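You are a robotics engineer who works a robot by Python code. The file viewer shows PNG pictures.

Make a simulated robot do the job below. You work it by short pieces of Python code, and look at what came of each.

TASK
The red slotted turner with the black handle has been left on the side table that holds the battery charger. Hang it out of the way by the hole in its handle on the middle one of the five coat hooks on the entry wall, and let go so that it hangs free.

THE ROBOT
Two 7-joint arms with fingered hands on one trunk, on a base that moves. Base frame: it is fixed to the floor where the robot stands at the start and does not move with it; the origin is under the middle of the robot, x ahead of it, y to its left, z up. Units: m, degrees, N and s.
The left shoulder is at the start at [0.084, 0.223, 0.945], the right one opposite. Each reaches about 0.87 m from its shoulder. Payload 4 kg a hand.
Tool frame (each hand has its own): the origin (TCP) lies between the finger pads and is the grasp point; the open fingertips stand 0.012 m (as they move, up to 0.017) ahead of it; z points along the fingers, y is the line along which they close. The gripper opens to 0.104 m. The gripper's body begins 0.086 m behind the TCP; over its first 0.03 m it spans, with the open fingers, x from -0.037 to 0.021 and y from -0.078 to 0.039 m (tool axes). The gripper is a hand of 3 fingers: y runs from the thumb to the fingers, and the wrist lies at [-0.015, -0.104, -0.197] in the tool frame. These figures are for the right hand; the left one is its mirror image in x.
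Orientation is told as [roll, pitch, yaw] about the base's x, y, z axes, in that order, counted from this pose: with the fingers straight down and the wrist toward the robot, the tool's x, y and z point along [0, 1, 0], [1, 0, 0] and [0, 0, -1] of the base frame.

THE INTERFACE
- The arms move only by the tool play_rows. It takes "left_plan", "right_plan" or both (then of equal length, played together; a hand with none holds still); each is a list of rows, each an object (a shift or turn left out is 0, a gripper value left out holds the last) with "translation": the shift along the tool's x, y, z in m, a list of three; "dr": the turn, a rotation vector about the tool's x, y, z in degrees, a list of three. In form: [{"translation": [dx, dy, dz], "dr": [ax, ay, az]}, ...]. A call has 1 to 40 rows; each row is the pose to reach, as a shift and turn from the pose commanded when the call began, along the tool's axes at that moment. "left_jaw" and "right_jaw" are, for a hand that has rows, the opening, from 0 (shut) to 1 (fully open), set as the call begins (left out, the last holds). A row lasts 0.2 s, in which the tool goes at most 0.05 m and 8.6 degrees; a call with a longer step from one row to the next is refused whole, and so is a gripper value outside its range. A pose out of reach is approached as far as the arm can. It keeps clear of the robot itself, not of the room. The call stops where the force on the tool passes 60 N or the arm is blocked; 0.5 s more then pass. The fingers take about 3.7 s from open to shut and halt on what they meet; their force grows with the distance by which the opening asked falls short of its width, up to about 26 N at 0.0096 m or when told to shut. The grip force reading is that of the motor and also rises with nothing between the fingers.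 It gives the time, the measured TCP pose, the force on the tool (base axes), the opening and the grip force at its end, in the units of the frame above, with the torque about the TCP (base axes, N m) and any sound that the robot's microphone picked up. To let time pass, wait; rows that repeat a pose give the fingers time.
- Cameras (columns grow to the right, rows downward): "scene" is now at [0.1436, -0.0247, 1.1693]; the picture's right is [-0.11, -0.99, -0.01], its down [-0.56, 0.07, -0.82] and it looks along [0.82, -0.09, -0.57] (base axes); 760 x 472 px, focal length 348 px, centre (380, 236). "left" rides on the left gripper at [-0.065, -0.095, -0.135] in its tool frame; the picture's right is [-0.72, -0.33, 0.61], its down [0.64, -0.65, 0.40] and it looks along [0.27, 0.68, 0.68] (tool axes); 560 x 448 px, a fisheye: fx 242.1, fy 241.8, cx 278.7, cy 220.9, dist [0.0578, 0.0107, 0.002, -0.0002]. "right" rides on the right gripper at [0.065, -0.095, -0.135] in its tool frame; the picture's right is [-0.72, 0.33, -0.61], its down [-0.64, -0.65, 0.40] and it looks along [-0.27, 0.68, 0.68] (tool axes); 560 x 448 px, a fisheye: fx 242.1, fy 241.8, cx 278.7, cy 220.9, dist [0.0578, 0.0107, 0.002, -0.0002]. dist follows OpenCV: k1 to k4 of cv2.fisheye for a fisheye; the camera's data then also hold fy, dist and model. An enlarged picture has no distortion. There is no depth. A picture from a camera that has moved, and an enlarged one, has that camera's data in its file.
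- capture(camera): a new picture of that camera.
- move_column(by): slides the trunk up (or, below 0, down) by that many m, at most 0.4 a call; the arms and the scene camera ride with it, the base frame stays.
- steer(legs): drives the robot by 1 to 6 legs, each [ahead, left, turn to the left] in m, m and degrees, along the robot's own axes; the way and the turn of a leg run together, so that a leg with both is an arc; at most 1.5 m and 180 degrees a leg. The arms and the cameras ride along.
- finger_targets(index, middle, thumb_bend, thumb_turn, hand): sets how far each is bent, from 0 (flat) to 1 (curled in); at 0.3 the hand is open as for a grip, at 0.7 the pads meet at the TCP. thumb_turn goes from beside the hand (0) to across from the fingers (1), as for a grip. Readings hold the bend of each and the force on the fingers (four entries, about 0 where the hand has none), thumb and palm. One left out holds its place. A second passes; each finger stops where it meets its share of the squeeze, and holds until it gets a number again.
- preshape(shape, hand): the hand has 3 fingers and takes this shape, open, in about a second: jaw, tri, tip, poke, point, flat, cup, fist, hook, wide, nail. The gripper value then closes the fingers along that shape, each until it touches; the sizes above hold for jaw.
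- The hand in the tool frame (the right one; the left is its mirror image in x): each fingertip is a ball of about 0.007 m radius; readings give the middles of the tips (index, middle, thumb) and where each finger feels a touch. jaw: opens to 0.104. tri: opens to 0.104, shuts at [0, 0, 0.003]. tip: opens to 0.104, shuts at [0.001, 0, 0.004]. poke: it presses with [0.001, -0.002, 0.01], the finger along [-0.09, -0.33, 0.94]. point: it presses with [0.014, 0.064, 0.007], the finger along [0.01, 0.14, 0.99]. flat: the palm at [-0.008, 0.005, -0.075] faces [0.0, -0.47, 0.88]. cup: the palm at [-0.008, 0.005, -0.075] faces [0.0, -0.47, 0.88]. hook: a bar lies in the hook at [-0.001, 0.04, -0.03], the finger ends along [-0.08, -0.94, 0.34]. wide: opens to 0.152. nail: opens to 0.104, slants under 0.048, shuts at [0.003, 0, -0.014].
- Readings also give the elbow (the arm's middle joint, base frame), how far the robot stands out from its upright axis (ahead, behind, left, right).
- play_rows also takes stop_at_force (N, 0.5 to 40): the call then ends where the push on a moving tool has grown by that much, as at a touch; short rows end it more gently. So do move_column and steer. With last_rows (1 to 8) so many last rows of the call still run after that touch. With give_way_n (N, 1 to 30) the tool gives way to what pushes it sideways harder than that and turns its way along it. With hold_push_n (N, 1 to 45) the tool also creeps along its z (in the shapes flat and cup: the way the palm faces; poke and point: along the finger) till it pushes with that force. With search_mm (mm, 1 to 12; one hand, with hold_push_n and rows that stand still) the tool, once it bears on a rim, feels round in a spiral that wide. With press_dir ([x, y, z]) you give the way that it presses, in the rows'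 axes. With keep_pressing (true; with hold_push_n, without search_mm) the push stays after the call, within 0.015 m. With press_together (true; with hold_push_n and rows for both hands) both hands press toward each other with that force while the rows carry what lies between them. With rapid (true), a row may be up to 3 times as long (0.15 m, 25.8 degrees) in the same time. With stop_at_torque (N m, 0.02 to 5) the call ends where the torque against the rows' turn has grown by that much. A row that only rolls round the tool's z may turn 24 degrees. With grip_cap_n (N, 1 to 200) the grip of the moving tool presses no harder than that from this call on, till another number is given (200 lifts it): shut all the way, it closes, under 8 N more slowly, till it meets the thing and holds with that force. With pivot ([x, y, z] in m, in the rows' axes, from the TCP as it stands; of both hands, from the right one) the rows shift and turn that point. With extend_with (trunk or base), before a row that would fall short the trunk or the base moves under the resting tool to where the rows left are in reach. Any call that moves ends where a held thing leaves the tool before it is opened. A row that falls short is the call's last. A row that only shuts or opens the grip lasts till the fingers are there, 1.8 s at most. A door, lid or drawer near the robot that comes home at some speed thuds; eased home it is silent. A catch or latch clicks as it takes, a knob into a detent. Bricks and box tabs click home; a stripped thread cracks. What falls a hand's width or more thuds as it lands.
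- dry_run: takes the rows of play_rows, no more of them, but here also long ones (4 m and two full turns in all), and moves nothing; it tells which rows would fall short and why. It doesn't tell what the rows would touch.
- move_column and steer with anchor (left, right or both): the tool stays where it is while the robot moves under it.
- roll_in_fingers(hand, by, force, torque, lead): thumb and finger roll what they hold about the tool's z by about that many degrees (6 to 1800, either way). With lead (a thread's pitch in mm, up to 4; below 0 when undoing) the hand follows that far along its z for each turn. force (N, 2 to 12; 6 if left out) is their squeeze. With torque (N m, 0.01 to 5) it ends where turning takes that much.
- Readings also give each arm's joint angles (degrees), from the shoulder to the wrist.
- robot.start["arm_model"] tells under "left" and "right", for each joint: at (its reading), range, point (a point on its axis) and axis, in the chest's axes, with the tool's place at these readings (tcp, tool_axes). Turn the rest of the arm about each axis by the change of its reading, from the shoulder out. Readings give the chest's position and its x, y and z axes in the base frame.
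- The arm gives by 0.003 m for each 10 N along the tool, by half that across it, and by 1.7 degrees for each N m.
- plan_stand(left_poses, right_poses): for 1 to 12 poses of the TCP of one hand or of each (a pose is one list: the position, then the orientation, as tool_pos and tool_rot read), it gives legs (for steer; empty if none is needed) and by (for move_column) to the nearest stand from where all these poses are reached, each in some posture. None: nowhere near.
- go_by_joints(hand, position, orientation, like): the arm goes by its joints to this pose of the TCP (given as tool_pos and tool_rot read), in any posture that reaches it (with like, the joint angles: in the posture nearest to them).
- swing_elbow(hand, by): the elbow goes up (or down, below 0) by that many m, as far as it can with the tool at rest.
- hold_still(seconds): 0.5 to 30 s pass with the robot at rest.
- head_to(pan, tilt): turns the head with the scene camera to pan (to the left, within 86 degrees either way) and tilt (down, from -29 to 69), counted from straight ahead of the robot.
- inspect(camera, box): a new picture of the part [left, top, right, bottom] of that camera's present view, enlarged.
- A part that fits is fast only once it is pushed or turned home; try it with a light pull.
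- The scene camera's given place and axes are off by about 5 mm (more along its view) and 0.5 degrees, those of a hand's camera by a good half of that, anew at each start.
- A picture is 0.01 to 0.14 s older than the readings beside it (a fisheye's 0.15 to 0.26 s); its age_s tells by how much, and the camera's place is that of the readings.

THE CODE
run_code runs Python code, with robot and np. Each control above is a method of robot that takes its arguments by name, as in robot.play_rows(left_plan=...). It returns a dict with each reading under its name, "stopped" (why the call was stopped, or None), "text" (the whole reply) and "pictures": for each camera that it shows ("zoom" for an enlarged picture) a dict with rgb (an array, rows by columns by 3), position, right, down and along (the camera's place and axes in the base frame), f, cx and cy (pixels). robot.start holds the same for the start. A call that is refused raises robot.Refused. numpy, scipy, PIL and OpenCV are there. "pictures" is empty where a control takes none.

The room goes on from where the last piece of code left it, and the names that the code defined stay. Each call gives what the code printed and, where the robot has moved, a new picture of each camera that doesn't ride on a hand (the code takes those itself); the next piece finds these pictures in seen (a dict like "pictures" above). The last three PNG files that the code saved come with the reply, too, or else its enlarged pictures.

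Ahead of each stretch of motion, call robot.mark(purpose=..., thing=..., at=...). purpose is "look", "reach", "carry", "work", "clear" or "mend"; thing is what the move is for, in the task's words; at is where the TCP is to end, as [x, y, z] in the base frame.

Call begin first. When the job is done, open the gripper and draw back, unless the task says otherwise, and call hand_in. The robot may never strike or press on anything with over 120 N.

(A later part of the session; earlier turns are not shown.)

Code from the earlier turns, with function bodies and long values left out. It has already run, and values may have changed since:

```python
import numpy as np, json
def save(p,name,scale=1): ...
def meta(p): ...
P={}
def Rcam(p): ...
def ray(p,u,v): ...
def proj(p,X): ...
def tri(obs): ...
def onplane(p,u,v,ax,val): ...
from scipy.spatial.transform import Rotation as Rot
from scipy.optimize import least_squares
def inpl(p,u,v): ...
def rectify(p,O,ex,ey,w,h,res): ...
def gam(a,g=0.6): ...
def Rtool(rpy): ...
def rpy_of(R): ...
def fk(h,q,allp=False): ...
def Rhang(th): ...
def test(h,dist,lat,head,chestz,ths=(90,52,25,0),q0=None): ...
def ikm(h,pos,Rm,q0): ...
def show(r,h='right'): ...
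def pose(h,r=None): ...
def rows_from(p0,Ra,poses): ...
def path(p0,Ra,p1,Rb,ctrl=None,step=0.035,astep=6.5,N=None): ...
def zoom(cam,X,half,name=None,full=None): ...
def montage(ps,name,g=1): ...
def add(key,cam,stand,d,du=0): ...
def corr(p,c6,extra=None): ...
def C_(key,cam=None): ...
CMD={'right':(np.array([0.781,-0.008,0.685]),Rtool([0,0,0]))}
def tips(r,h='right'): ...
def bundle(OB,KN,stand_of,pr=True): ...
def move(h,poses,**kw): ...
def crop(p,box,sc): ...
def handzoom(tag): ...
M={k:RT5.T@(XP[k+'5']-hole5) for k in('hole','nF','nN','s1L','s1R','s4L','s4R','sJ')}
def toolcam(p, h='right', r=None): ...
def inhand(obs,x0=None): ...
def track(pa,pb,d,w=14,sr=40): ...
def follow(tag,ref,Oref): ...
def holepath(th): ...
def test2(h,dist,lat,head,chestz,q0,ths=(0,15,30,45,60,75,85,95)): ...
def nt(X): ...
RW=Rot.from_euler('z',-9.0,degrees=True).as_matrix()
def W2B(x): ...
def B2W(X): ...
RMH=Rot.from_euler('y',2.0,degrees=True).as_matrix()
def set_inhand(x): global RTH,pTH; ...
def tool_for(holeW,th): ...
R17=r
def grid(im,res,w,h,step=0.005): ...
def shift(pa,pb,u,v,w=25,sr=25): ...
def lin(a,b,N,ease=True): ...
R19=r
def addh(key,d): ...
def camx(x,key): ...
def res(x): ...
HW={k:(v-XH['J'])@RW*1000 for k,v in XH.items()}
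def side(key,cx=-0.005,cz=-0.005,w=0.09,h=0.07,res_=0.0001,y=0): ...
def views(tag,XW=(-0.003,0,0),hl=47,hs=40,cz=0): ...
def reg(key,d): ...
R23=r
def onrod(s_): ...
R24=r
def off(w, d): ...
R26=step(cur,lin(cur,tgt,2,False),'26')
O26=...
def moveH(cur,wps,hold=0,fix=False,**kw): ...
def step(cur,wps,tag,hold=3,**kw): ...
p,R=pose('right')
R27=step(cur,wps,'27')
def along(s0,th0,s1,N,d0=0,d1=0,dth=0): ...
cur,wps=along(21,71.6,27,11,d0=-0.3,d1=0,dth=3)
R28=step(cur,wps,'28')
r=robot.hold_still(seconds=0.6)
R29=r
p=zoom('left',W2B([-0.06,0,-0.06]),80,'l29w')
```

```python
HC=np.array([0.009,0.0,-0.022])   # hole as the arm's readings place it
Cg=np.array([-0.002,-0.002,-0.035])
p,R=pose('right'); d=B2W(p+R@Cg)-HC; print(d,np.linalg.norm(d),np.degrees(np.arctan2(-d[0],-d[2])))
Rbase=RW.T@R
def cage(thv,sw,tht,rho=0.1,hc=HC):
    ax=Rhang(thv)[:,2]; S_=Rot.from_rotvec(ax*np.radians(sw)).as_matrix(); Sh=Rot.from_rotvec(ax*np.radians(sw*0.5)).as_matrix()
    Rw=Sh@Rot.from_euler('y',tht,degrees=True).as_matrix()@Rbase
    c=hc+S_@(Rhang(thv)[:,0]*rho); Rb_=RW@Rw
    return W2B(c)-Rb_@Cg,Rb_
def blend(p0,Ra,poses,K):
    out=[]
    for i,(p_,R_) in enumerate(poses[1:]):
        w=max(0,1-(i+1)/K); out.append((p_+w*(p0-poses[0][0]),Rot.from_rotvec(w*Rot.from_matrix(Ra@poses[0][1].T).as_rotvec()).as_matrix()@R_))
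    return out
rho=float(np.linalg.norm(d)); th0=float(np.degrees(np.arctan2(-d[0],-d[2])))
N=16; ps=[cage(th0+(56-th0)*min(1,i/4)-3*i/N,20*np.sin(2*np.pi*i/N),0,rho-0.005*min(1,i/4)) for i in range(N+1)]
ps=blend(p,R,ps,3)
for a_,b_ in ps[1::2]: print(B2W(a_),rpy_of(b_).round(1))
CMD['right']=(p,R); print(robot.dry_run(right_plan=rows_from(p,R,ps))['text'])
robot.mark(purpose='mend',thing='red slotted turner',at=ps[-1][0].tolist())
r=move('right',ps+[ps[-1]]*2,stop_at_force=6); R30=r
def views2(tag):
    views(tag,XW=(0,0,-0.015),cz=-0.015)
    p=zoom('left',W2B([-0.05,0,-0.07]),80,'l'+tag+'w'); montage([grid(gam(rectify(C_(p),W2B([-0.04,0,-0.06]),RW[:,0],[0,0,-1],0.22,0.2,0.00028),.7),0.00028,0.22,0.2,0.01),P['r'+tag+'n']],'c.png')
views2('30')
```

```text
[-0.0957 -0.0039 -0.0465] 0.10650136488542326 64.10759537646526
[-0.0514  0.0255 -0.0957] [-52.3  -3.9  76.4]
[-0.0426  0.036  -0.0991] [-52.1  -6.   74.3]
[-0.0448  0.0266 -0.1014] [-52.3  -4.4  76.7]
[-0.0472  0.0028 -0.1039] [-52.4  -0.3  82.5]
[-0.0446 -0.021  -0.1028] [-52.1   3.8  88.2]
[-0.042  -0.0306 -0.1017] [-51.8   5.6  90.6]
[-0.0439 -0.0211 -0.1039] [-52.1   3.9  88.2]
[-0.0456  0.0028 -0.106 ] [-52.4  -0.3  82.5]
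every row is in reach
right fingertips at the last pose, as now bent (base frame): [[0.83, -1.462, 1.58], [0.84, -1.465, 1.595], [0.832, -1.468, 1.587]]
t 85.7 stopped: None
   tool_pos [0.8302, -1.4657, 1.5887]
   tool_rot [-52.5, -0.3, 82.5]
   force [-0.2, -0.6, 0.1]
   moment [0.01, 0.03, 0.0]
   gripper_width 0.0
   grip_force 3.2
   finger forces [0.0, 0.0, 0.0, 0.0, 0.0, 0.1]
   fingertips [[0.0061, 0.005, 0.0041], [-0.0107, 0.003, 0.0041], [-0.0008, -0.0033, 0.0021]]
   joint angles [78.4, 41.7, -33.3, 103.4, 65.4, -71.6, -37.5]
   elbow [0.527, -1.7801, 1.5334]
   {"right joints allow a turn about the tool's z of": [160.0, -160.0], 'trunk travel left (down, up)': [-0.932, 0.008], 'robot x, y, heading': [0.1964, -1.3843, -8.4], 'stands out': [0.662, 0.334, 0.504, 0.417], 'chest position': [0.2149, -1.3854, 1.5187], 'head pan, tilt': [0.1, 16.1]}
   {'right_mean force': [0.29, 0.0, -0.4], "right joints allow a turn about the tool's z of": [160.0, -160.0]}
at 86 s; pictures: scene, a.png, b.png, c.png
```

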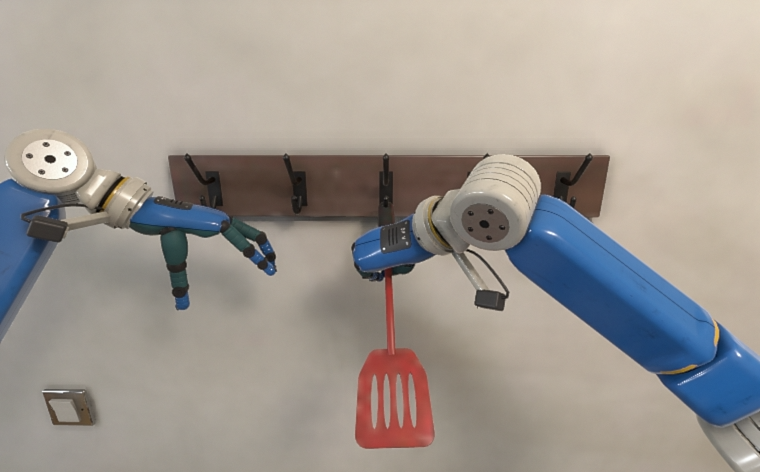

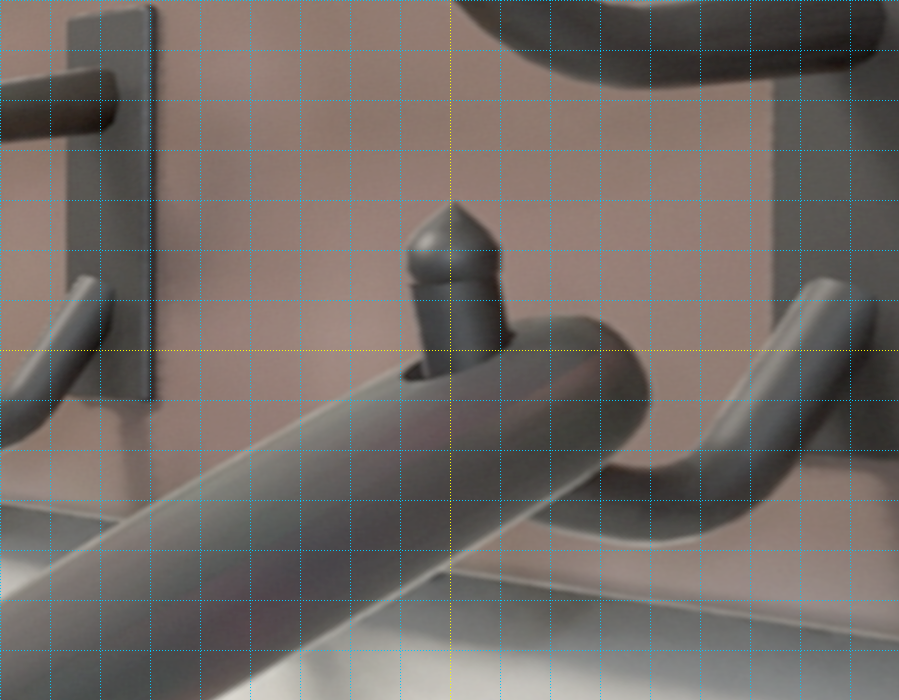

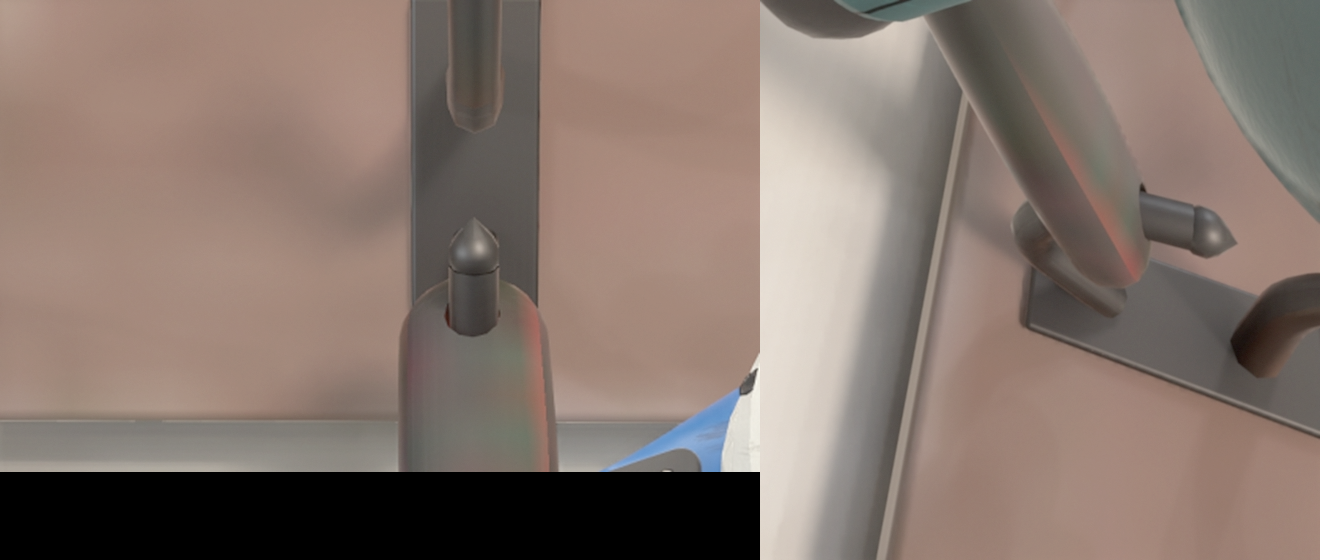

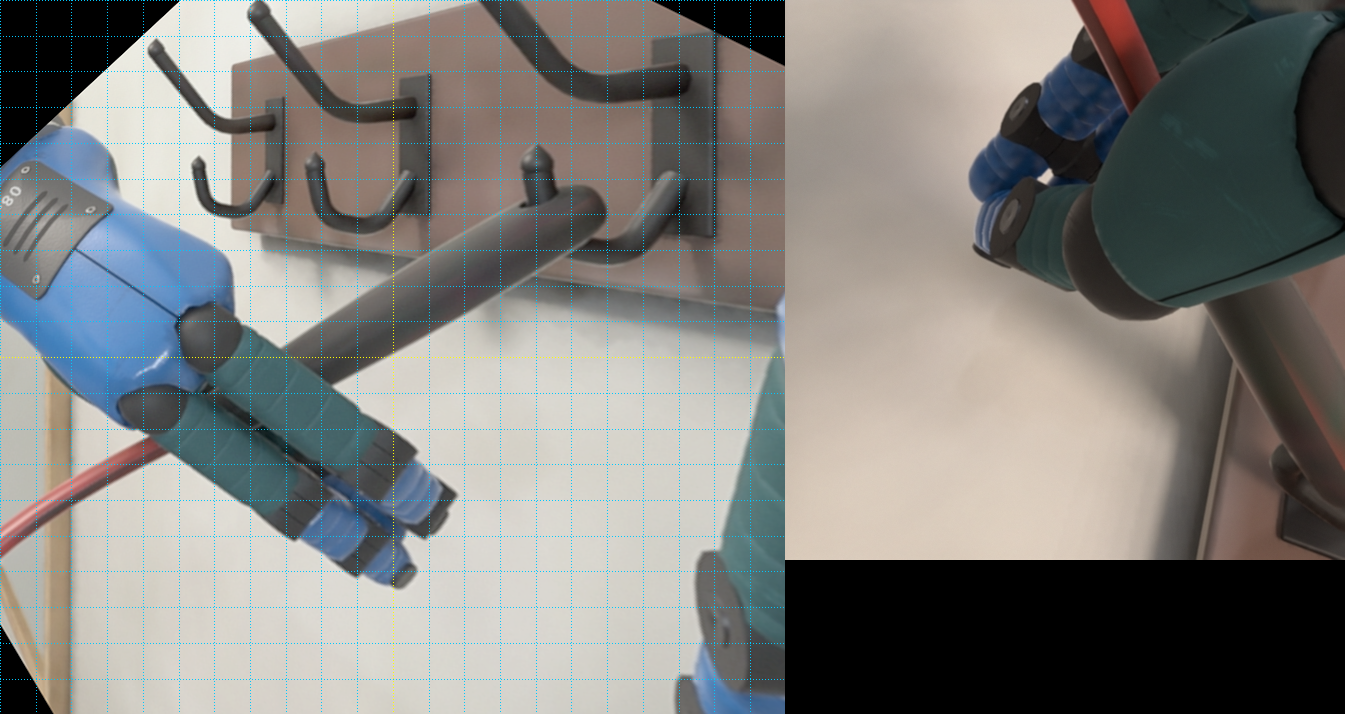

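```python
N=22; ps=[cage(53,28*np.sin(3*np.pi*i/N)*min(1,0.55+i/5)*min(1,0.55+(N-i)/5),0,rho-0.005-0.008*min(1,i/4)) for i in range(N+1)][1:]
print(robot.dry_run(right_plan=rows_from(*CMD['right'],ps))['text'])
robot.mark(purpose='mend',thing='red slotted turner',at=ps[-1][0].tolist())
r=move('right',ps+[ps[-1]]*2); R31=r
views2('31')
```

```text
every row is in reach
right fingertips at the last pose, as now bent (base frame): [[0.837, -1.462, 1.586], [0.847, -1.466, 1.599], [0.838, -1.471, 1.592]]
t 91.0 stopped: None
   tool_pos [0.8375, -1.4688, 1.5935]
   tool_rot [-52.4, -0.6, 82.3]
   force [-0.2, -0.3, -0.5]
   moment [0.0, 0.06, 0.02]
   gripper_width 0.0
   grip_force 3.3
   finger forces [0.0, 0.1, 0.0, 0.1, 0.1, 0.0]
   fingertips [[0.0065, 0.0054, 0.0049], [-0.0107, 0.003, 0.0041], [-0.0008, -0.0033, 0.0021]]
   joint angles [80.3, 42.6, -34.7, 101.4, 67.1, -70.2, -37.9]
   elbow [0.5246, -1.7805, 1.5411]
   {"right joints allow a turn about the tool's z of": [160.0, -150.0], 'trunk travel left (down, up)': [-0.932, 0.008], 'robot x, y, heading': [0.1964, -1.3843, -8.4], 'stands out': [0.669, 0.334, 0.504, 0.419], 'chest position': [0.2164, -1.3865, 1.5164], 'head pan, tilt': [0.1, 16.1]}
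   {'right_mean force': [0.45, 0.11, 0.06], "right joints allow a turn about the tool's z of": [160.0, -150.0]}
at 91 s; pictures: scene, a.png, b.png, c.png
```

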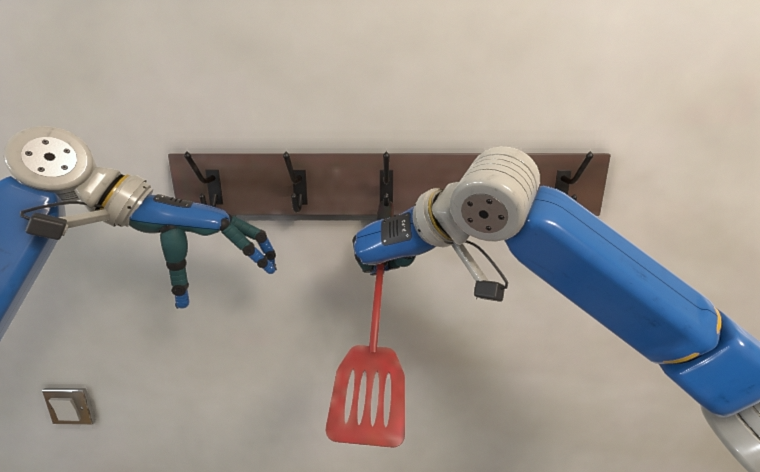

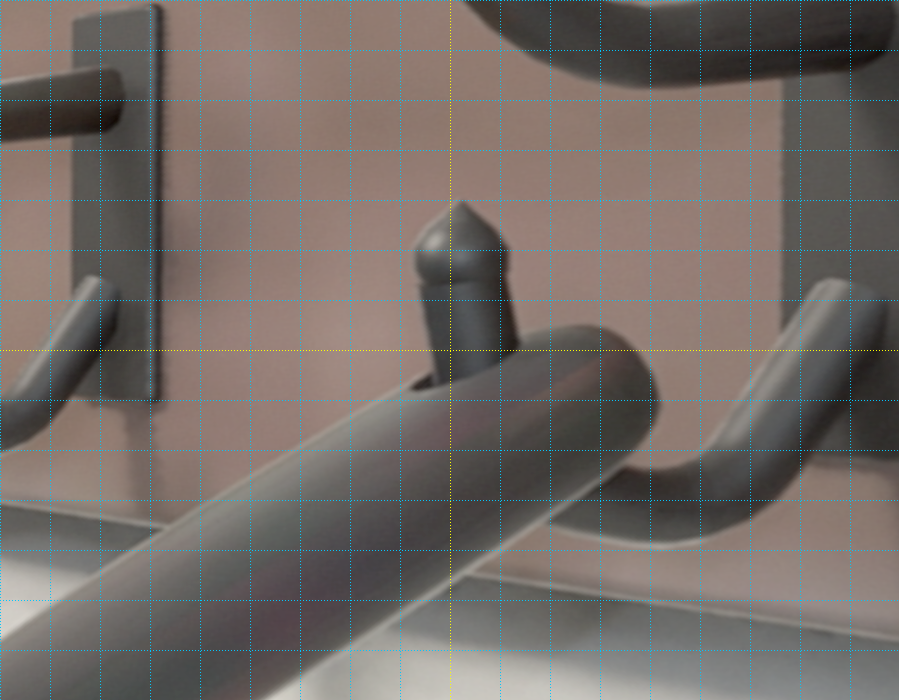

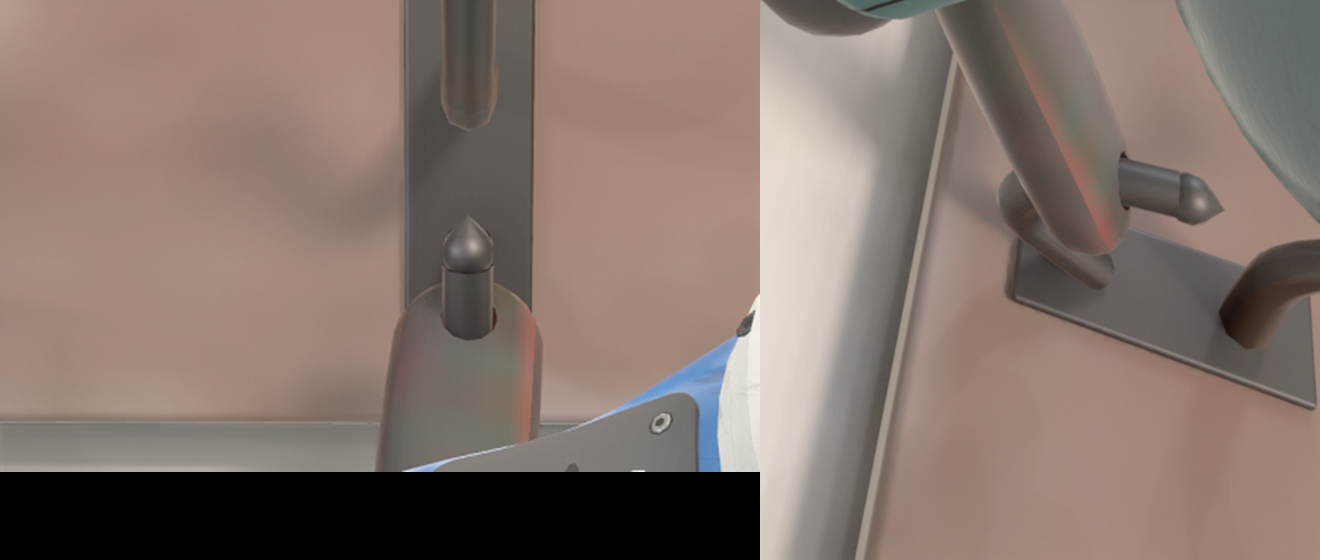

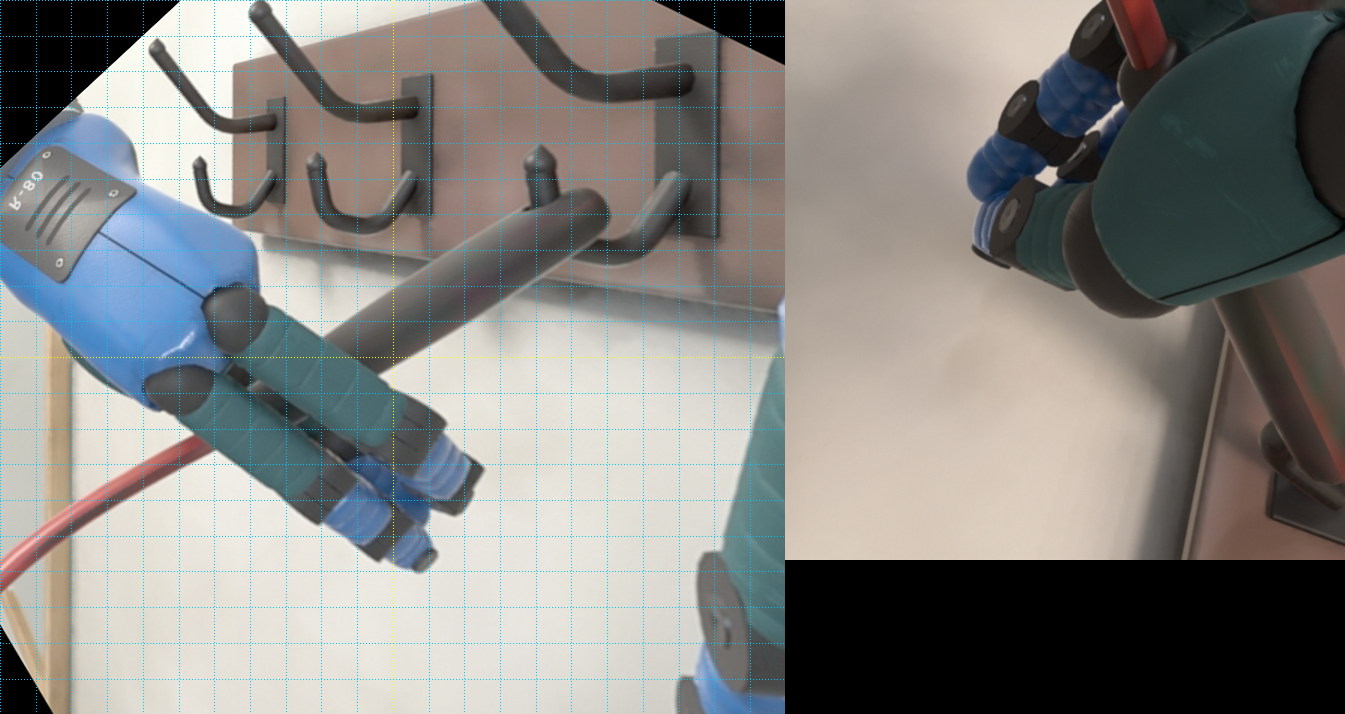

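```python
rho0=rho-0.013
def sm(u): u=np.clip(u,0,1); return 0.4*u+0.6*(3*u*u-2*u**3)
ps=[]
for i in range(1,21):
    a=sm(i/11); b=sm((i-10)/10)
    ps.append(cage(53+7*sm(i/6)+14*b,4*sm(i/5)-10*b,12*a+6*b,rho0+(0.183-rho0)*a))
CG=[74,-6,18,0.183]
for a_,b_ in ps[1::3]: print(B2W(a_),rpy_of(b_).round(1))
print(robot.dry_run(right_plan=rows_from(*CMD['right'],ps))['text'])
robot.mark(purpose='mend',thing='red slotted turner',at=ps[-1][0].tolist())
r=move('right',ps+[ps[-1]]*2); R32=r
views2('32')
```

```text
[-0.0509  0.0054 -0.1056] [-50.9  -0.8  81.9]
[-0.0807  0.0118 -0.1151] [-47.1  -1.5  80.7]
[-0.1098  0.014  -0.1304] [-43.   -1.5  80.7]
[-0.1294  0.0136 -0.1391] [-40.1  -1.5  80.9]
[-0.1371  0.0037 -0.1275] [-38.2  -0.7  82.2]
[-0.1444 -0.0081 -0.1125] [-35.9  -0.1  84. ]
[-0.148  -0.0158 -0.1022] [-34.4   0.1  85.2]
every row is in reach
right fingertips at the last pose, as now bent (base frame): [[0.723, -1.463, 1.584], [0.738, -1.466, 1.594], [0.728, -1.473, 1.59]]
t 96.3 stopped: None
   tool_pos [0.7268, -1.4679, 1.5915]
   tool_rot [-34.8, -0.1, 85.0]
   force [-0.8, -0.2, -1.0]
   moment [-0.01, -0.01, -0.02]
   gripper_width 0.0
   grip_force 16.1
   finger forces [1.7, 0.1, 0.0, 0.1, 0.0, 0.0]
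   fingertips [[0.0051, 0.0045, 0.0036], [-0.0097, 0.0006, 0.0042], [-0.0005, -0.002, 0.0017]]
   joint angles [81.4, 45.4, -28.3, 109.4, 84.8, -84.6, -26.3]
   elbow [0.5209, -1.7939, 1.5562]
   {"right joints allow a turn about the tool's z of": [180.0, -150.0], 'trunk travel left (down, up)': [-0.932, 0.008], 'robot x, y, heading': [0.1964, -1.3843, -8.4], 'stands out': [0.641, 0.334, 0.503, 0.432], 'chest position': [0.216, -1.3848, 1.516], 'head pan, tilt': [0.1, 16.1]}
   {'right_mean force': [-0.86, 0.23, -1.12], 'right_touch': [[0.0062, 0.0072, -0.0127], None, None], "right joints allow a turn about the tool's z of": [180.0, -150.0]}
at 96 s; pictures: scene, a.png, b.png, c.png
```

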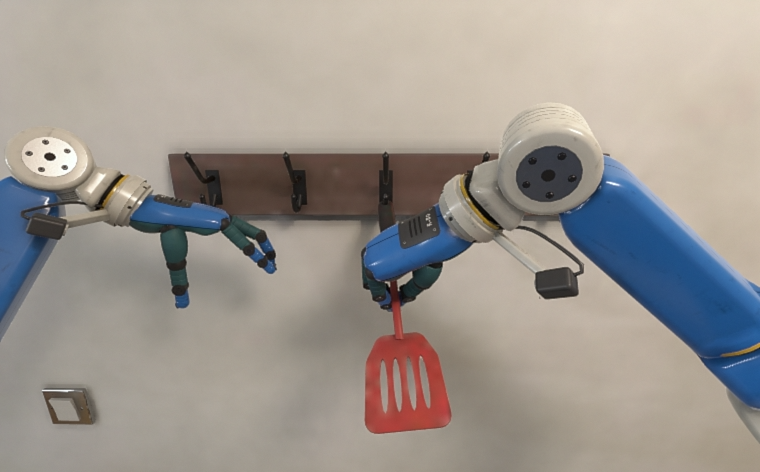

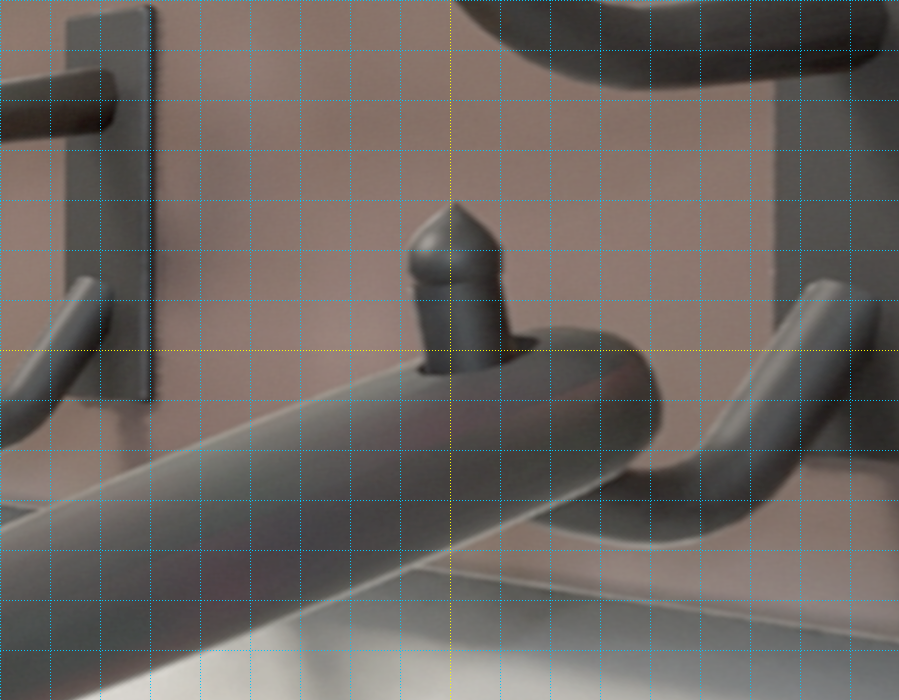

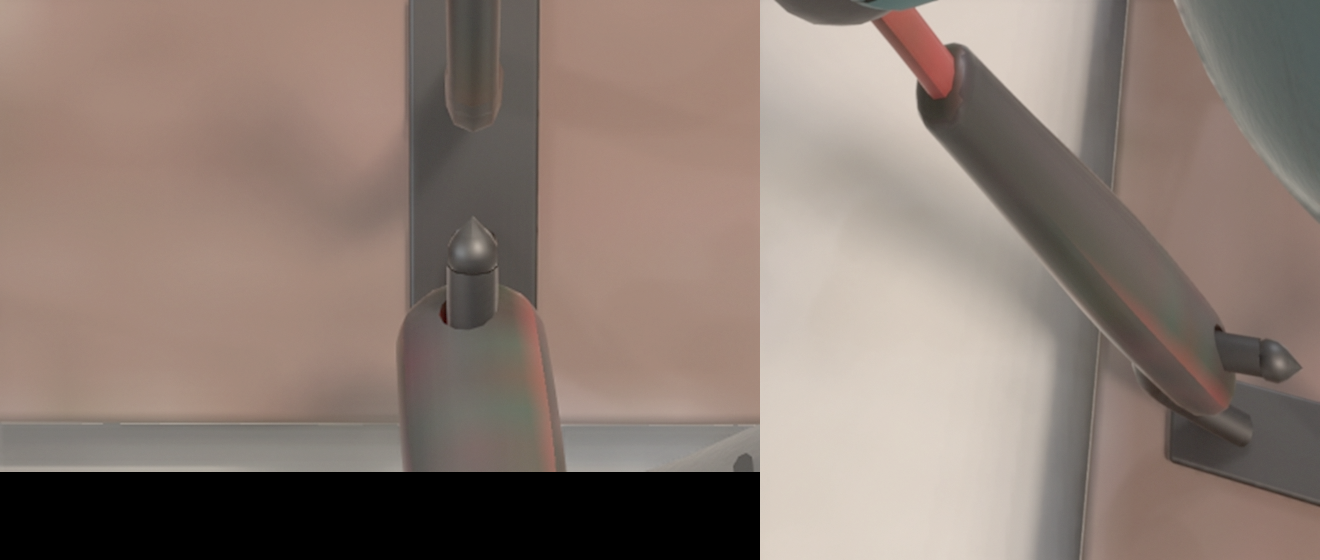

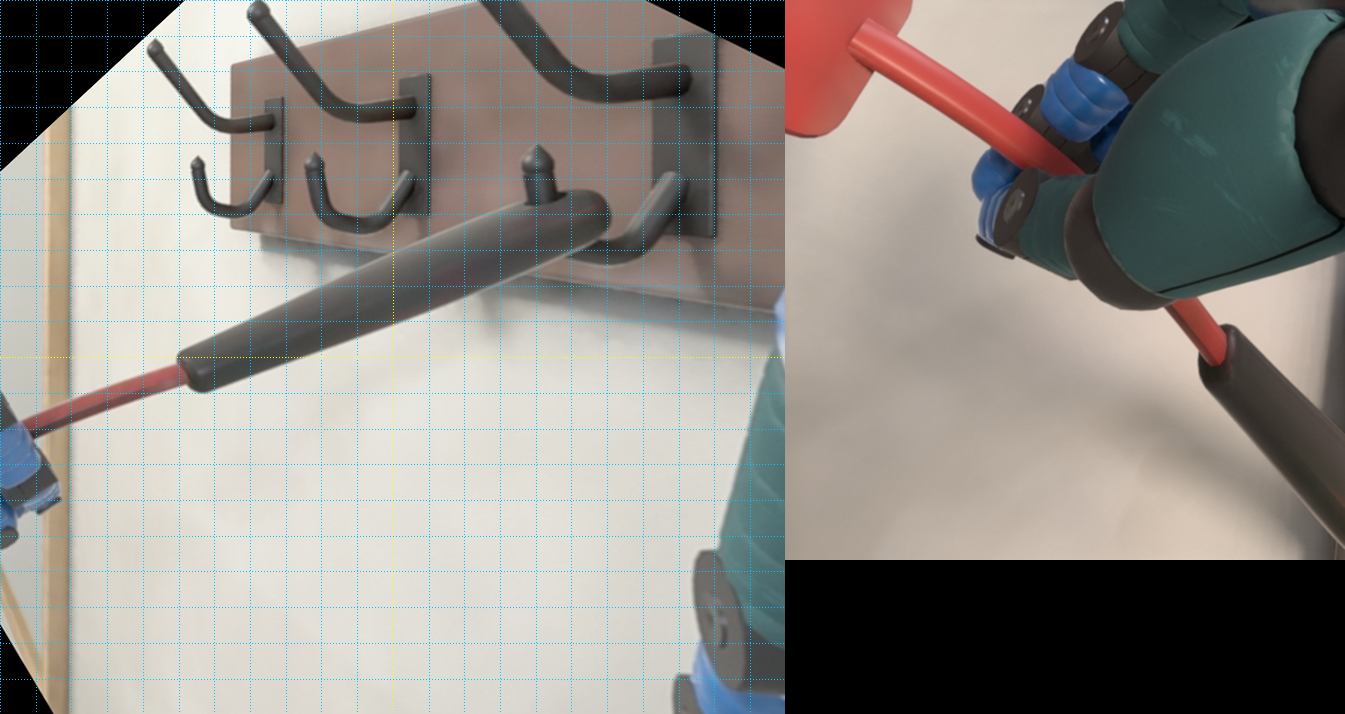

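```python
P['scene32']=seen['scene']; P['scene32']['cam']='scene'
def cage(thv,sw,tht,rho=0.1,hc=HC,k=0.5):
    ax=Rhang(thv)[:,2]; S_=Rot.from_rotvec(ax*np.radians(sw)).as_matrix(); Sh=Rot.from_rotvec(ax*np.radians(sw*k)).as_matrix()
    Rw=Sh@Rot.from_euler('y',tht,degrees=True).as_matrix()@Rbase
    c=hc+S_@(Rhang(thv)[:,0]*rho); Rb_=RW@Rw
    return W2B(c)-Rb_@Cg,Rb_
ps=[]
for i in range(1,23):
    a=sm(i/12); b=sm((i-10)/12)
    ps.append(cage(74-22*b,-6-37*a,18-18*b,0.183-0.003*a,k=0.5+0.25*a))
for a_,b_ in ps[1::4]: print(B2W(a_),rpy_of(b_).round(1),'wrist',B2W(a_+b_@[-0.015,-0.104,-0.197]))
dr=robot.dry_run(right_plan=rows_from(*CMD['right'],ps))['text']; print(dr)
if dr.startswith('every'):
    robot.mark(purpose='mend',thing='red slotted turner',at=ps[-1][0].tolist())
    r=move('right',ps+[ps[-1]]*2); R33=r
    views2('33')
```

```text
[-0.1461 -0.0284 -0.1016] [-34.3   0.7  87.5] wrist [-0.2326 -0.1407  0.0708]
[-0.1327 -0.0701 -0.0978] [-33.8   3.4  97.1] wrist [-0.2    -0.1869  0.0802]
[-0.1102 -0.1064 -0.0913] [-32.4   6.7 109.5] wrist [-0.1523 -0.2238  0.0939]
[-0.0946 -0.1159 -0.1014] [-36.1  11.  112.6] wrist [-0.1465 -0.2301  0.0833]
[-0.0811 -0.1164 -0.1177] [-42.7  15.7 110.7] wrist [-0.1586 -0.2276  0.0597]
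[-0.0703 -0.1168 -0.1275] [-47.3  18.8 109. ] wrist [-0.1648 -0.226   0.0427]
every row is in reach
right fingertips at the last pose, as now bent (base frame): [[0.786, -1.578, 1.559], [0.796, -1.575, 1.57], [0.79, -1.582, 1.566]]
t 101.4 stopped: None
   tool_pos [0.7875, -1.5808, 1.5661]
   tool_rot [-47.2, 18.6, 108.9]
   force [-0.5, 0.5, 0.7]
   moment [-0.02, -0.02, 0.01]
   gripper_width 0.0
   grip_force 3.0
   finger forces [0.0, 0.1, 0.1, 0.0, 0.1, 0.0]
   fingertips [[0.007, 0.0059, 0.0038], [-0.0123, 0.0029, 0.0034], [-0.0011, -0.0042, 0.0004]]
   joint angles [71.0, 51.5, -21.8, 99.6, 92.5, -88.0, -80.8]
   elbow [0.4887, -1.8332, 1.5218]
   {"right joints allow a turn about the tool's z of": [200.0, -120.0], 'trunk travel left (down, up)': [-0.932, 0.008], 'robot x, y, heading': [0.1964, -1.3843, -8.4], 'stands out': [0.642, 0.334, 0.503, 0.483], 'chest position': [0.2161, -1.3869, 1.5181], 'head pan, tilt': [0.1, 16.1]}
   {'right_mean force': [0.39, -0.41, -0.01], "right joints allow a turn about the tool's z of": [200.0, -120.0]}
at 101 s; pictures: scene, a.png, b.png, c.png
```

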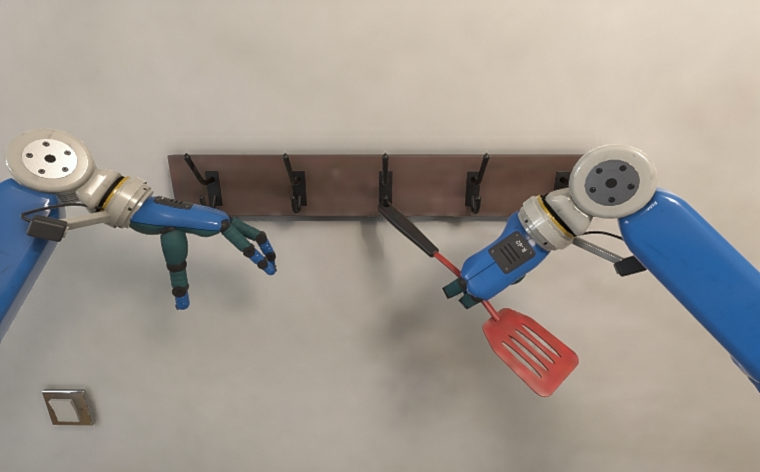

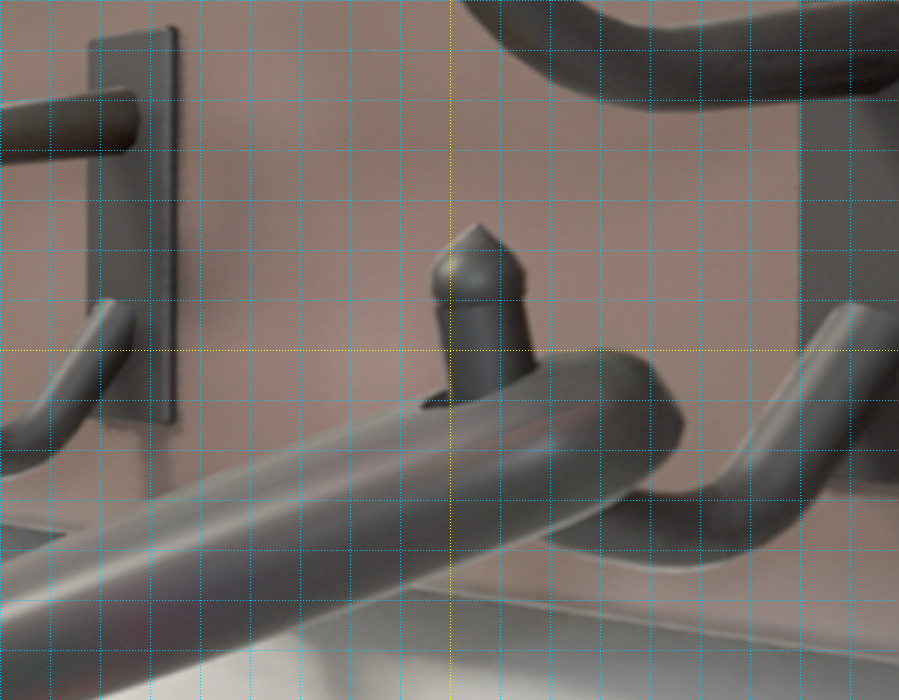

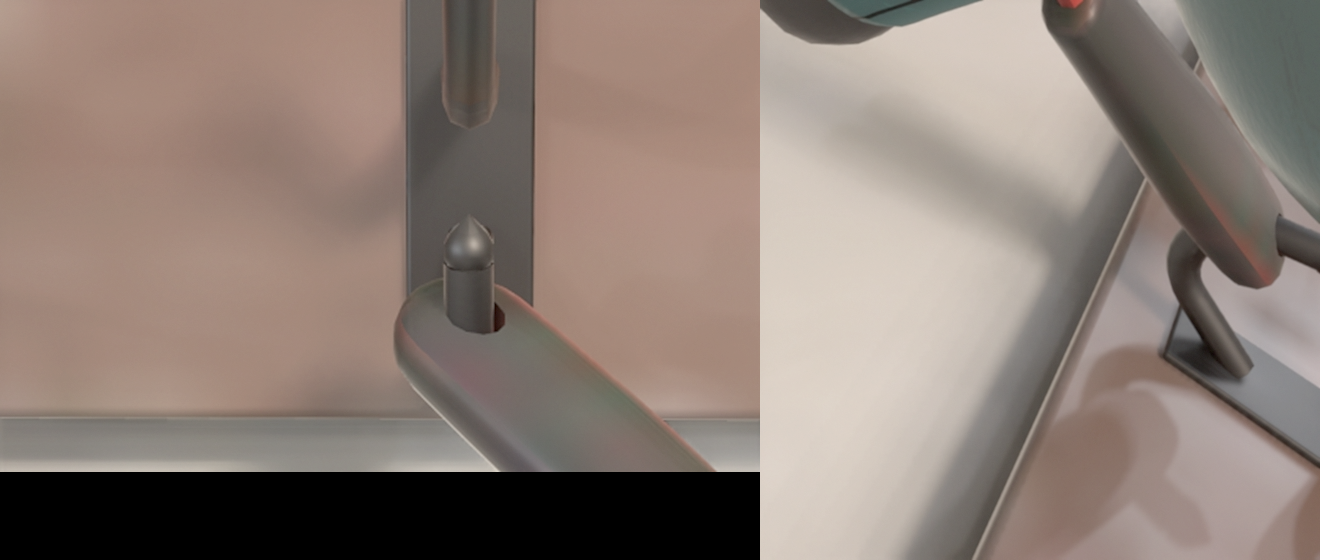

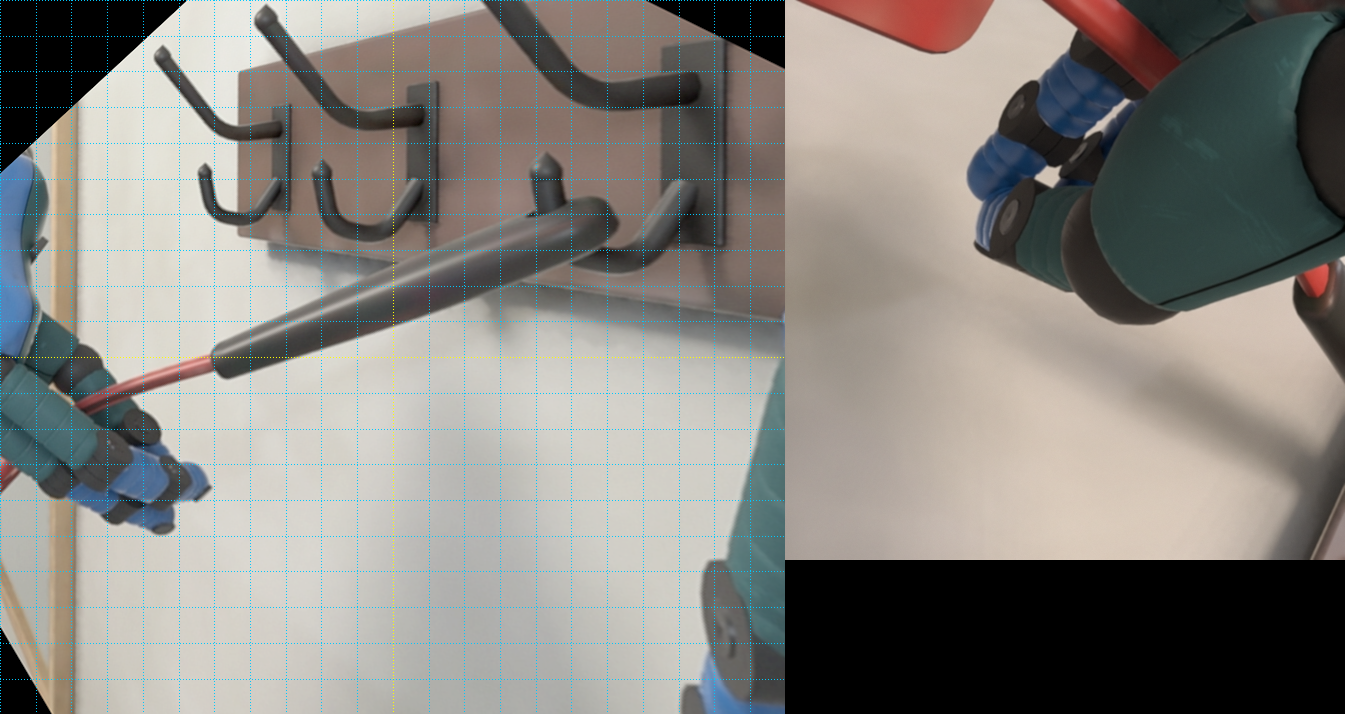

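```python
P['scene33']=seen['scene']; P['scene33']['cam']='scene'
p=robot.inspect(camera='scene',box=[300,150,720,411])['pictures']['zoom']; p['cam']='scene'; P['s33w']=p
p=robot.inspect(camera='scene',box=[440,295,610,401])['pictures']['zoom']; p['cam']='scene'; P['s33b']=p
p=robot.inspect(camera='scene',box=[335,165,495,264])['pictures']['zoom']; p['cam']='scene'; P['s33h']=p
for c_ in('left','right'):
    P[c_+'33']=robot.capture(camera=c_)['pictures'][c_]; P[c_+'33']['cam']=c_
montage([P['s33h'],P['s33b']],'a.png',.8); montage([P['l33w'],P['r33b']],'b.png',.8); montage([P['left33'],P['right33']],'c.png',.8)
```

```text
at 101 s; pictures: a.png, b.png, c.png
```

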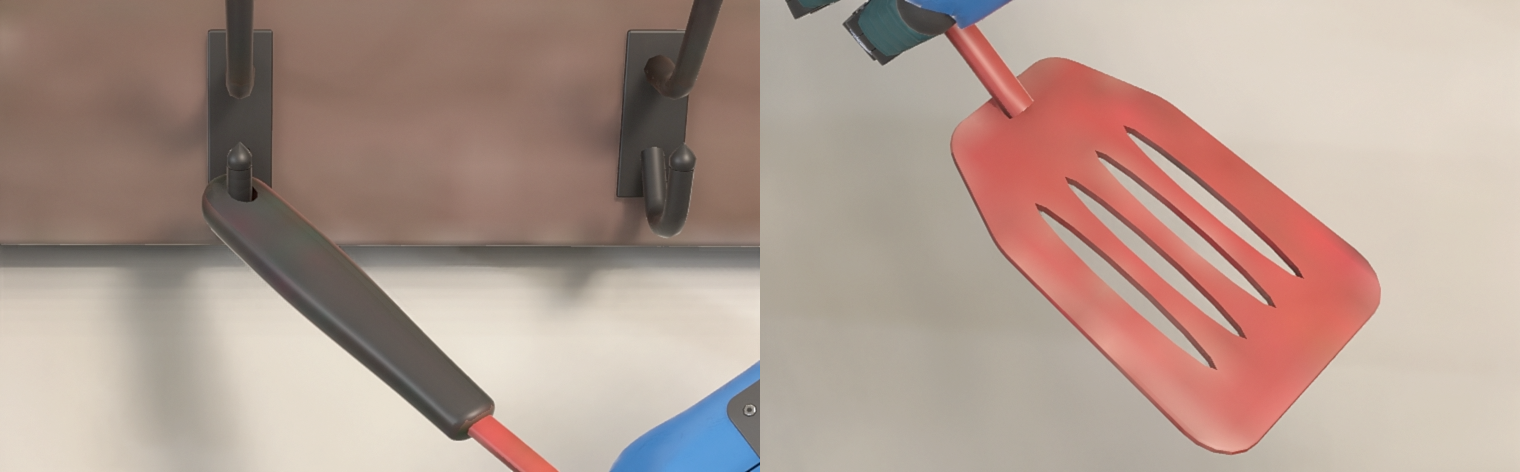

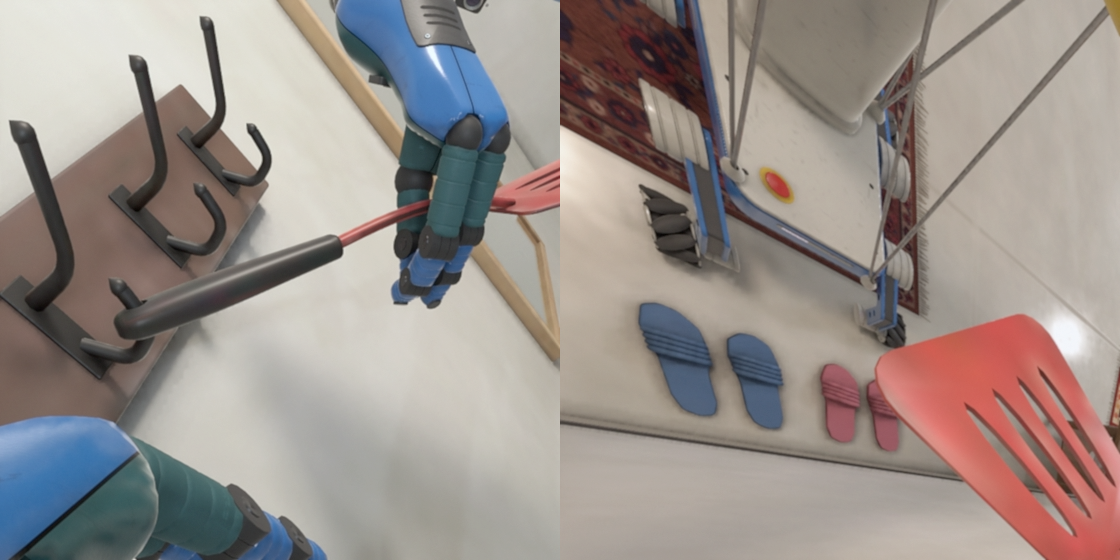

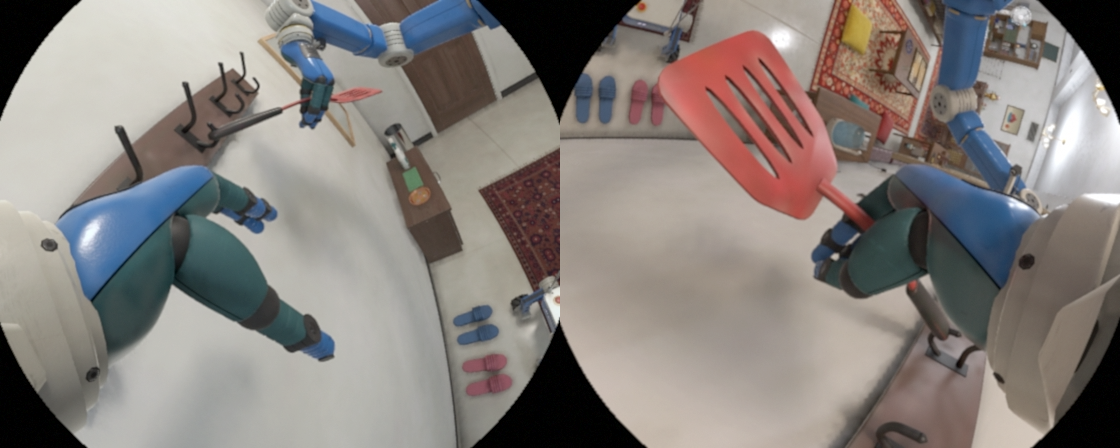

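```python
M['nC']=(M['nF']+M['nN'])/2
def regx(key,d):
    p=C_(key)
    def f(x):
        q=corr(p,x); return np.concatenate([proj(q,W2B(HW[k]/1000))-uv for k,uv in d.items()]+[x/[.004,.004,.004,.002,.002,.003]])
    return least_squares(f,np.zeros(6),x_scale=0.01).x
def fitW(ob,th0=55):
    def f(x):
        R=Rot.from_rotvec(x[:3]).as_matrix()@Rhang(th0)
        return np.concatenate([(proj(q,W2B(x[3:]+R@M[k]))-uv)*w for q,d,w in ob for k,uv in d.items()])
    so=least_squares(f,np.r_[0,0,0,0,0,-0.015],x_scale=0.01); R=Rot.from_rotvec(so.x[:3]).as_matrix()@Rhang(th0); RH=R@RMH
    a=RH[:,2]; print('top',(so.x[3:]*1000).round(1),'axis',a,'theta',np.degrees(np.arctan2(-a[2],a[0])).round(1),'side tilt',np.degrees(np.arcsin(a[1])).round(1),'handle dir',RH[:,0],'from vertical',np.degrees(np.arccos(-RH[2,0])).round(1),'rms',np.sqrt(np.mean(so.fun**2)).round(2)); return so.x[3:],RH
xs=regx('s33h',dict(J=(239,141),TL=(209,31),TR=(272,31))); xl=regx('l33w',dict(J=(110,279),U=(9,120)))
top33,RH33=fitW([(corr(C_('s33h'),xs),dict(hole=(241.5,193),nC=(481,424)),1),(corr(C_('s33b'),xs),dict(s1R=(275,203),s1L=(457,370),s4R=(364,125),s4L=(544,278),sJ=(262,109)),0.5),(corr(C_('l33w'),xl),dict(nC=(341,241),hole=(138,304)),2),(C_('right33'),dict(s4L=(145,85),s4R=(215,175),s1L=(197,56),s1R=(251,134)),1)])
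p,R=pose('right'); print('neck in tool',[(R.T@(W2B(top33+RH33@[x,0,0.010])-p)).round(4) for x in(0.16,0.18,0.2)])
```

```text
top [  0.1  -1.1 -15.8] axis [ 0.53    0.0765 -0.8446] theta 57.9 side tilt 4.4 handle dir [-0.6321 -0.6283 -0.4535] from vertical 63.0 rms 2.63
neck in tool [array([-0.0174,  0.0157, -0.037 ]), array([ 0.0017,  0.0137, -0.0425]), array([ 0.0208,  0.0116, -0.0481])]
at 101 s; pictures: none, as the robot has not moved
```

```python
ps=[cage(52-11*i/14,-43,0,0.18,k=0.75) for i in range(1,15)]
p0,Ra=CMD['right']; ax=RW@RH33[:,2]
ps=[(p0+ax*0.034*i/12,Ra) for i in range(1,13)]
robot.mark(purpose='mend',thing='red slotted turner',at=ps[-1][0].tolist())
r=move('right',ps,stop_at_force=2.5); R34=r
print('went',(pose('right')[0]-pose('right',R33)[0])@ax)
r=robot.hold_still(seconds=0.5); show(r)
views2('34')
for k,b in(('b',[440,295,610,401]),('h',[335,165,495,264])):
    p=robot.inspect(camera='scene',box=b)['pictures']['zoom']; p['cam']='scene'; P['s34'+k]=p
montage([P['s34h'],P['s34b']],'b.png',.8)
```

```text
t 104.2 stopped: stopped in row 11 (right hand): the force on the tool changed by as much as was asked; the commanded pose now lies on the row's line, as far along as the tool got
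   tool_pos [0.8002, -1.5808, 1.5449]
   tool_rot [-47.1, 18.6, 109.0]
   force [-0.9, 0.8, 1.4]
   moment [-0.02, 0.08, 0.01]
   gripper_width 0.0
   grip_force 2.9
   finger forces [0.0, 0.1, 0.1, 0.0, 0.0, 2.0]
   fingertips [[0.0057, 0.006, 0.0038], [-0.0108, 0.002, 0.0042], [-0.0008, -0.0033, 0.0013]]
   joint angles [69.0, 50.5, -22.8, 98.6, 90.8, -86.2, -82.9]
   elbow [0.487, -1.8288, 1.5083]
   {"right joints allow a turn about the tool's z of": [210.0, -120.0], 'trunk travel left (down, up)': [-0.931, 0.009], 'robot x, y, heading': [0.1963, -1.3843, -8.4], 'stands out': [0.647, 0.334, 0.503, 0.482], 'chest position': [0.2141, -1.3862, 1.5171], 'head pan, tilt': [0.1, 16.1], 'stopped in row 11 (right hand)': "the force on the tool changed by as much as was asked; the commanded pose now lies on the row's line, as far along as the tool got"}
   {"right joints allow a turn about the tool's z of": [210.0, -120.0]}
went 0.024704387234932835
t 104.7 stopped: None
   tool_pos [0.8002, -1.5803, 1.545]
   tool_rot [-47.6, 18.8, 108.9]
   force [-1.6, -0.4, 2.0]
   moment [0.01, 0.08, 0.04]
   gripper_width 0.0
   grip_force 3.1
   finger forces [0.0, 0.0, 0.1, 0.0, 0.0, 2.3]
   fingertips [[0.0061, 0.0061, 0.0048], [-0.0108, 0.002, 0.0042], [-0.0008, -0.0033, 0.0013]]
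   joint angles [68.9, 50.5, -22.9, 98.8, 90.6, -86.0, -83.0]
   elbow [0.4872, -1.8313, 1.5109]
   {'trunk travel left (down, up)': [-0.931, 0.009], 'robot x, y, heading': [0.1964, -1.3843, -8.4], 'stands out': [0.647, 0.334, 0.504, 0.482], 'chest position': [0.2137, -1.386, 1.5171], 'head pan, tilt': [0.1, 16.1]}
   {'right_mean force': [-1.01, -0.22, 2.02]}
at 105 s; pictures: scene, a.png, c.png, b.png
```

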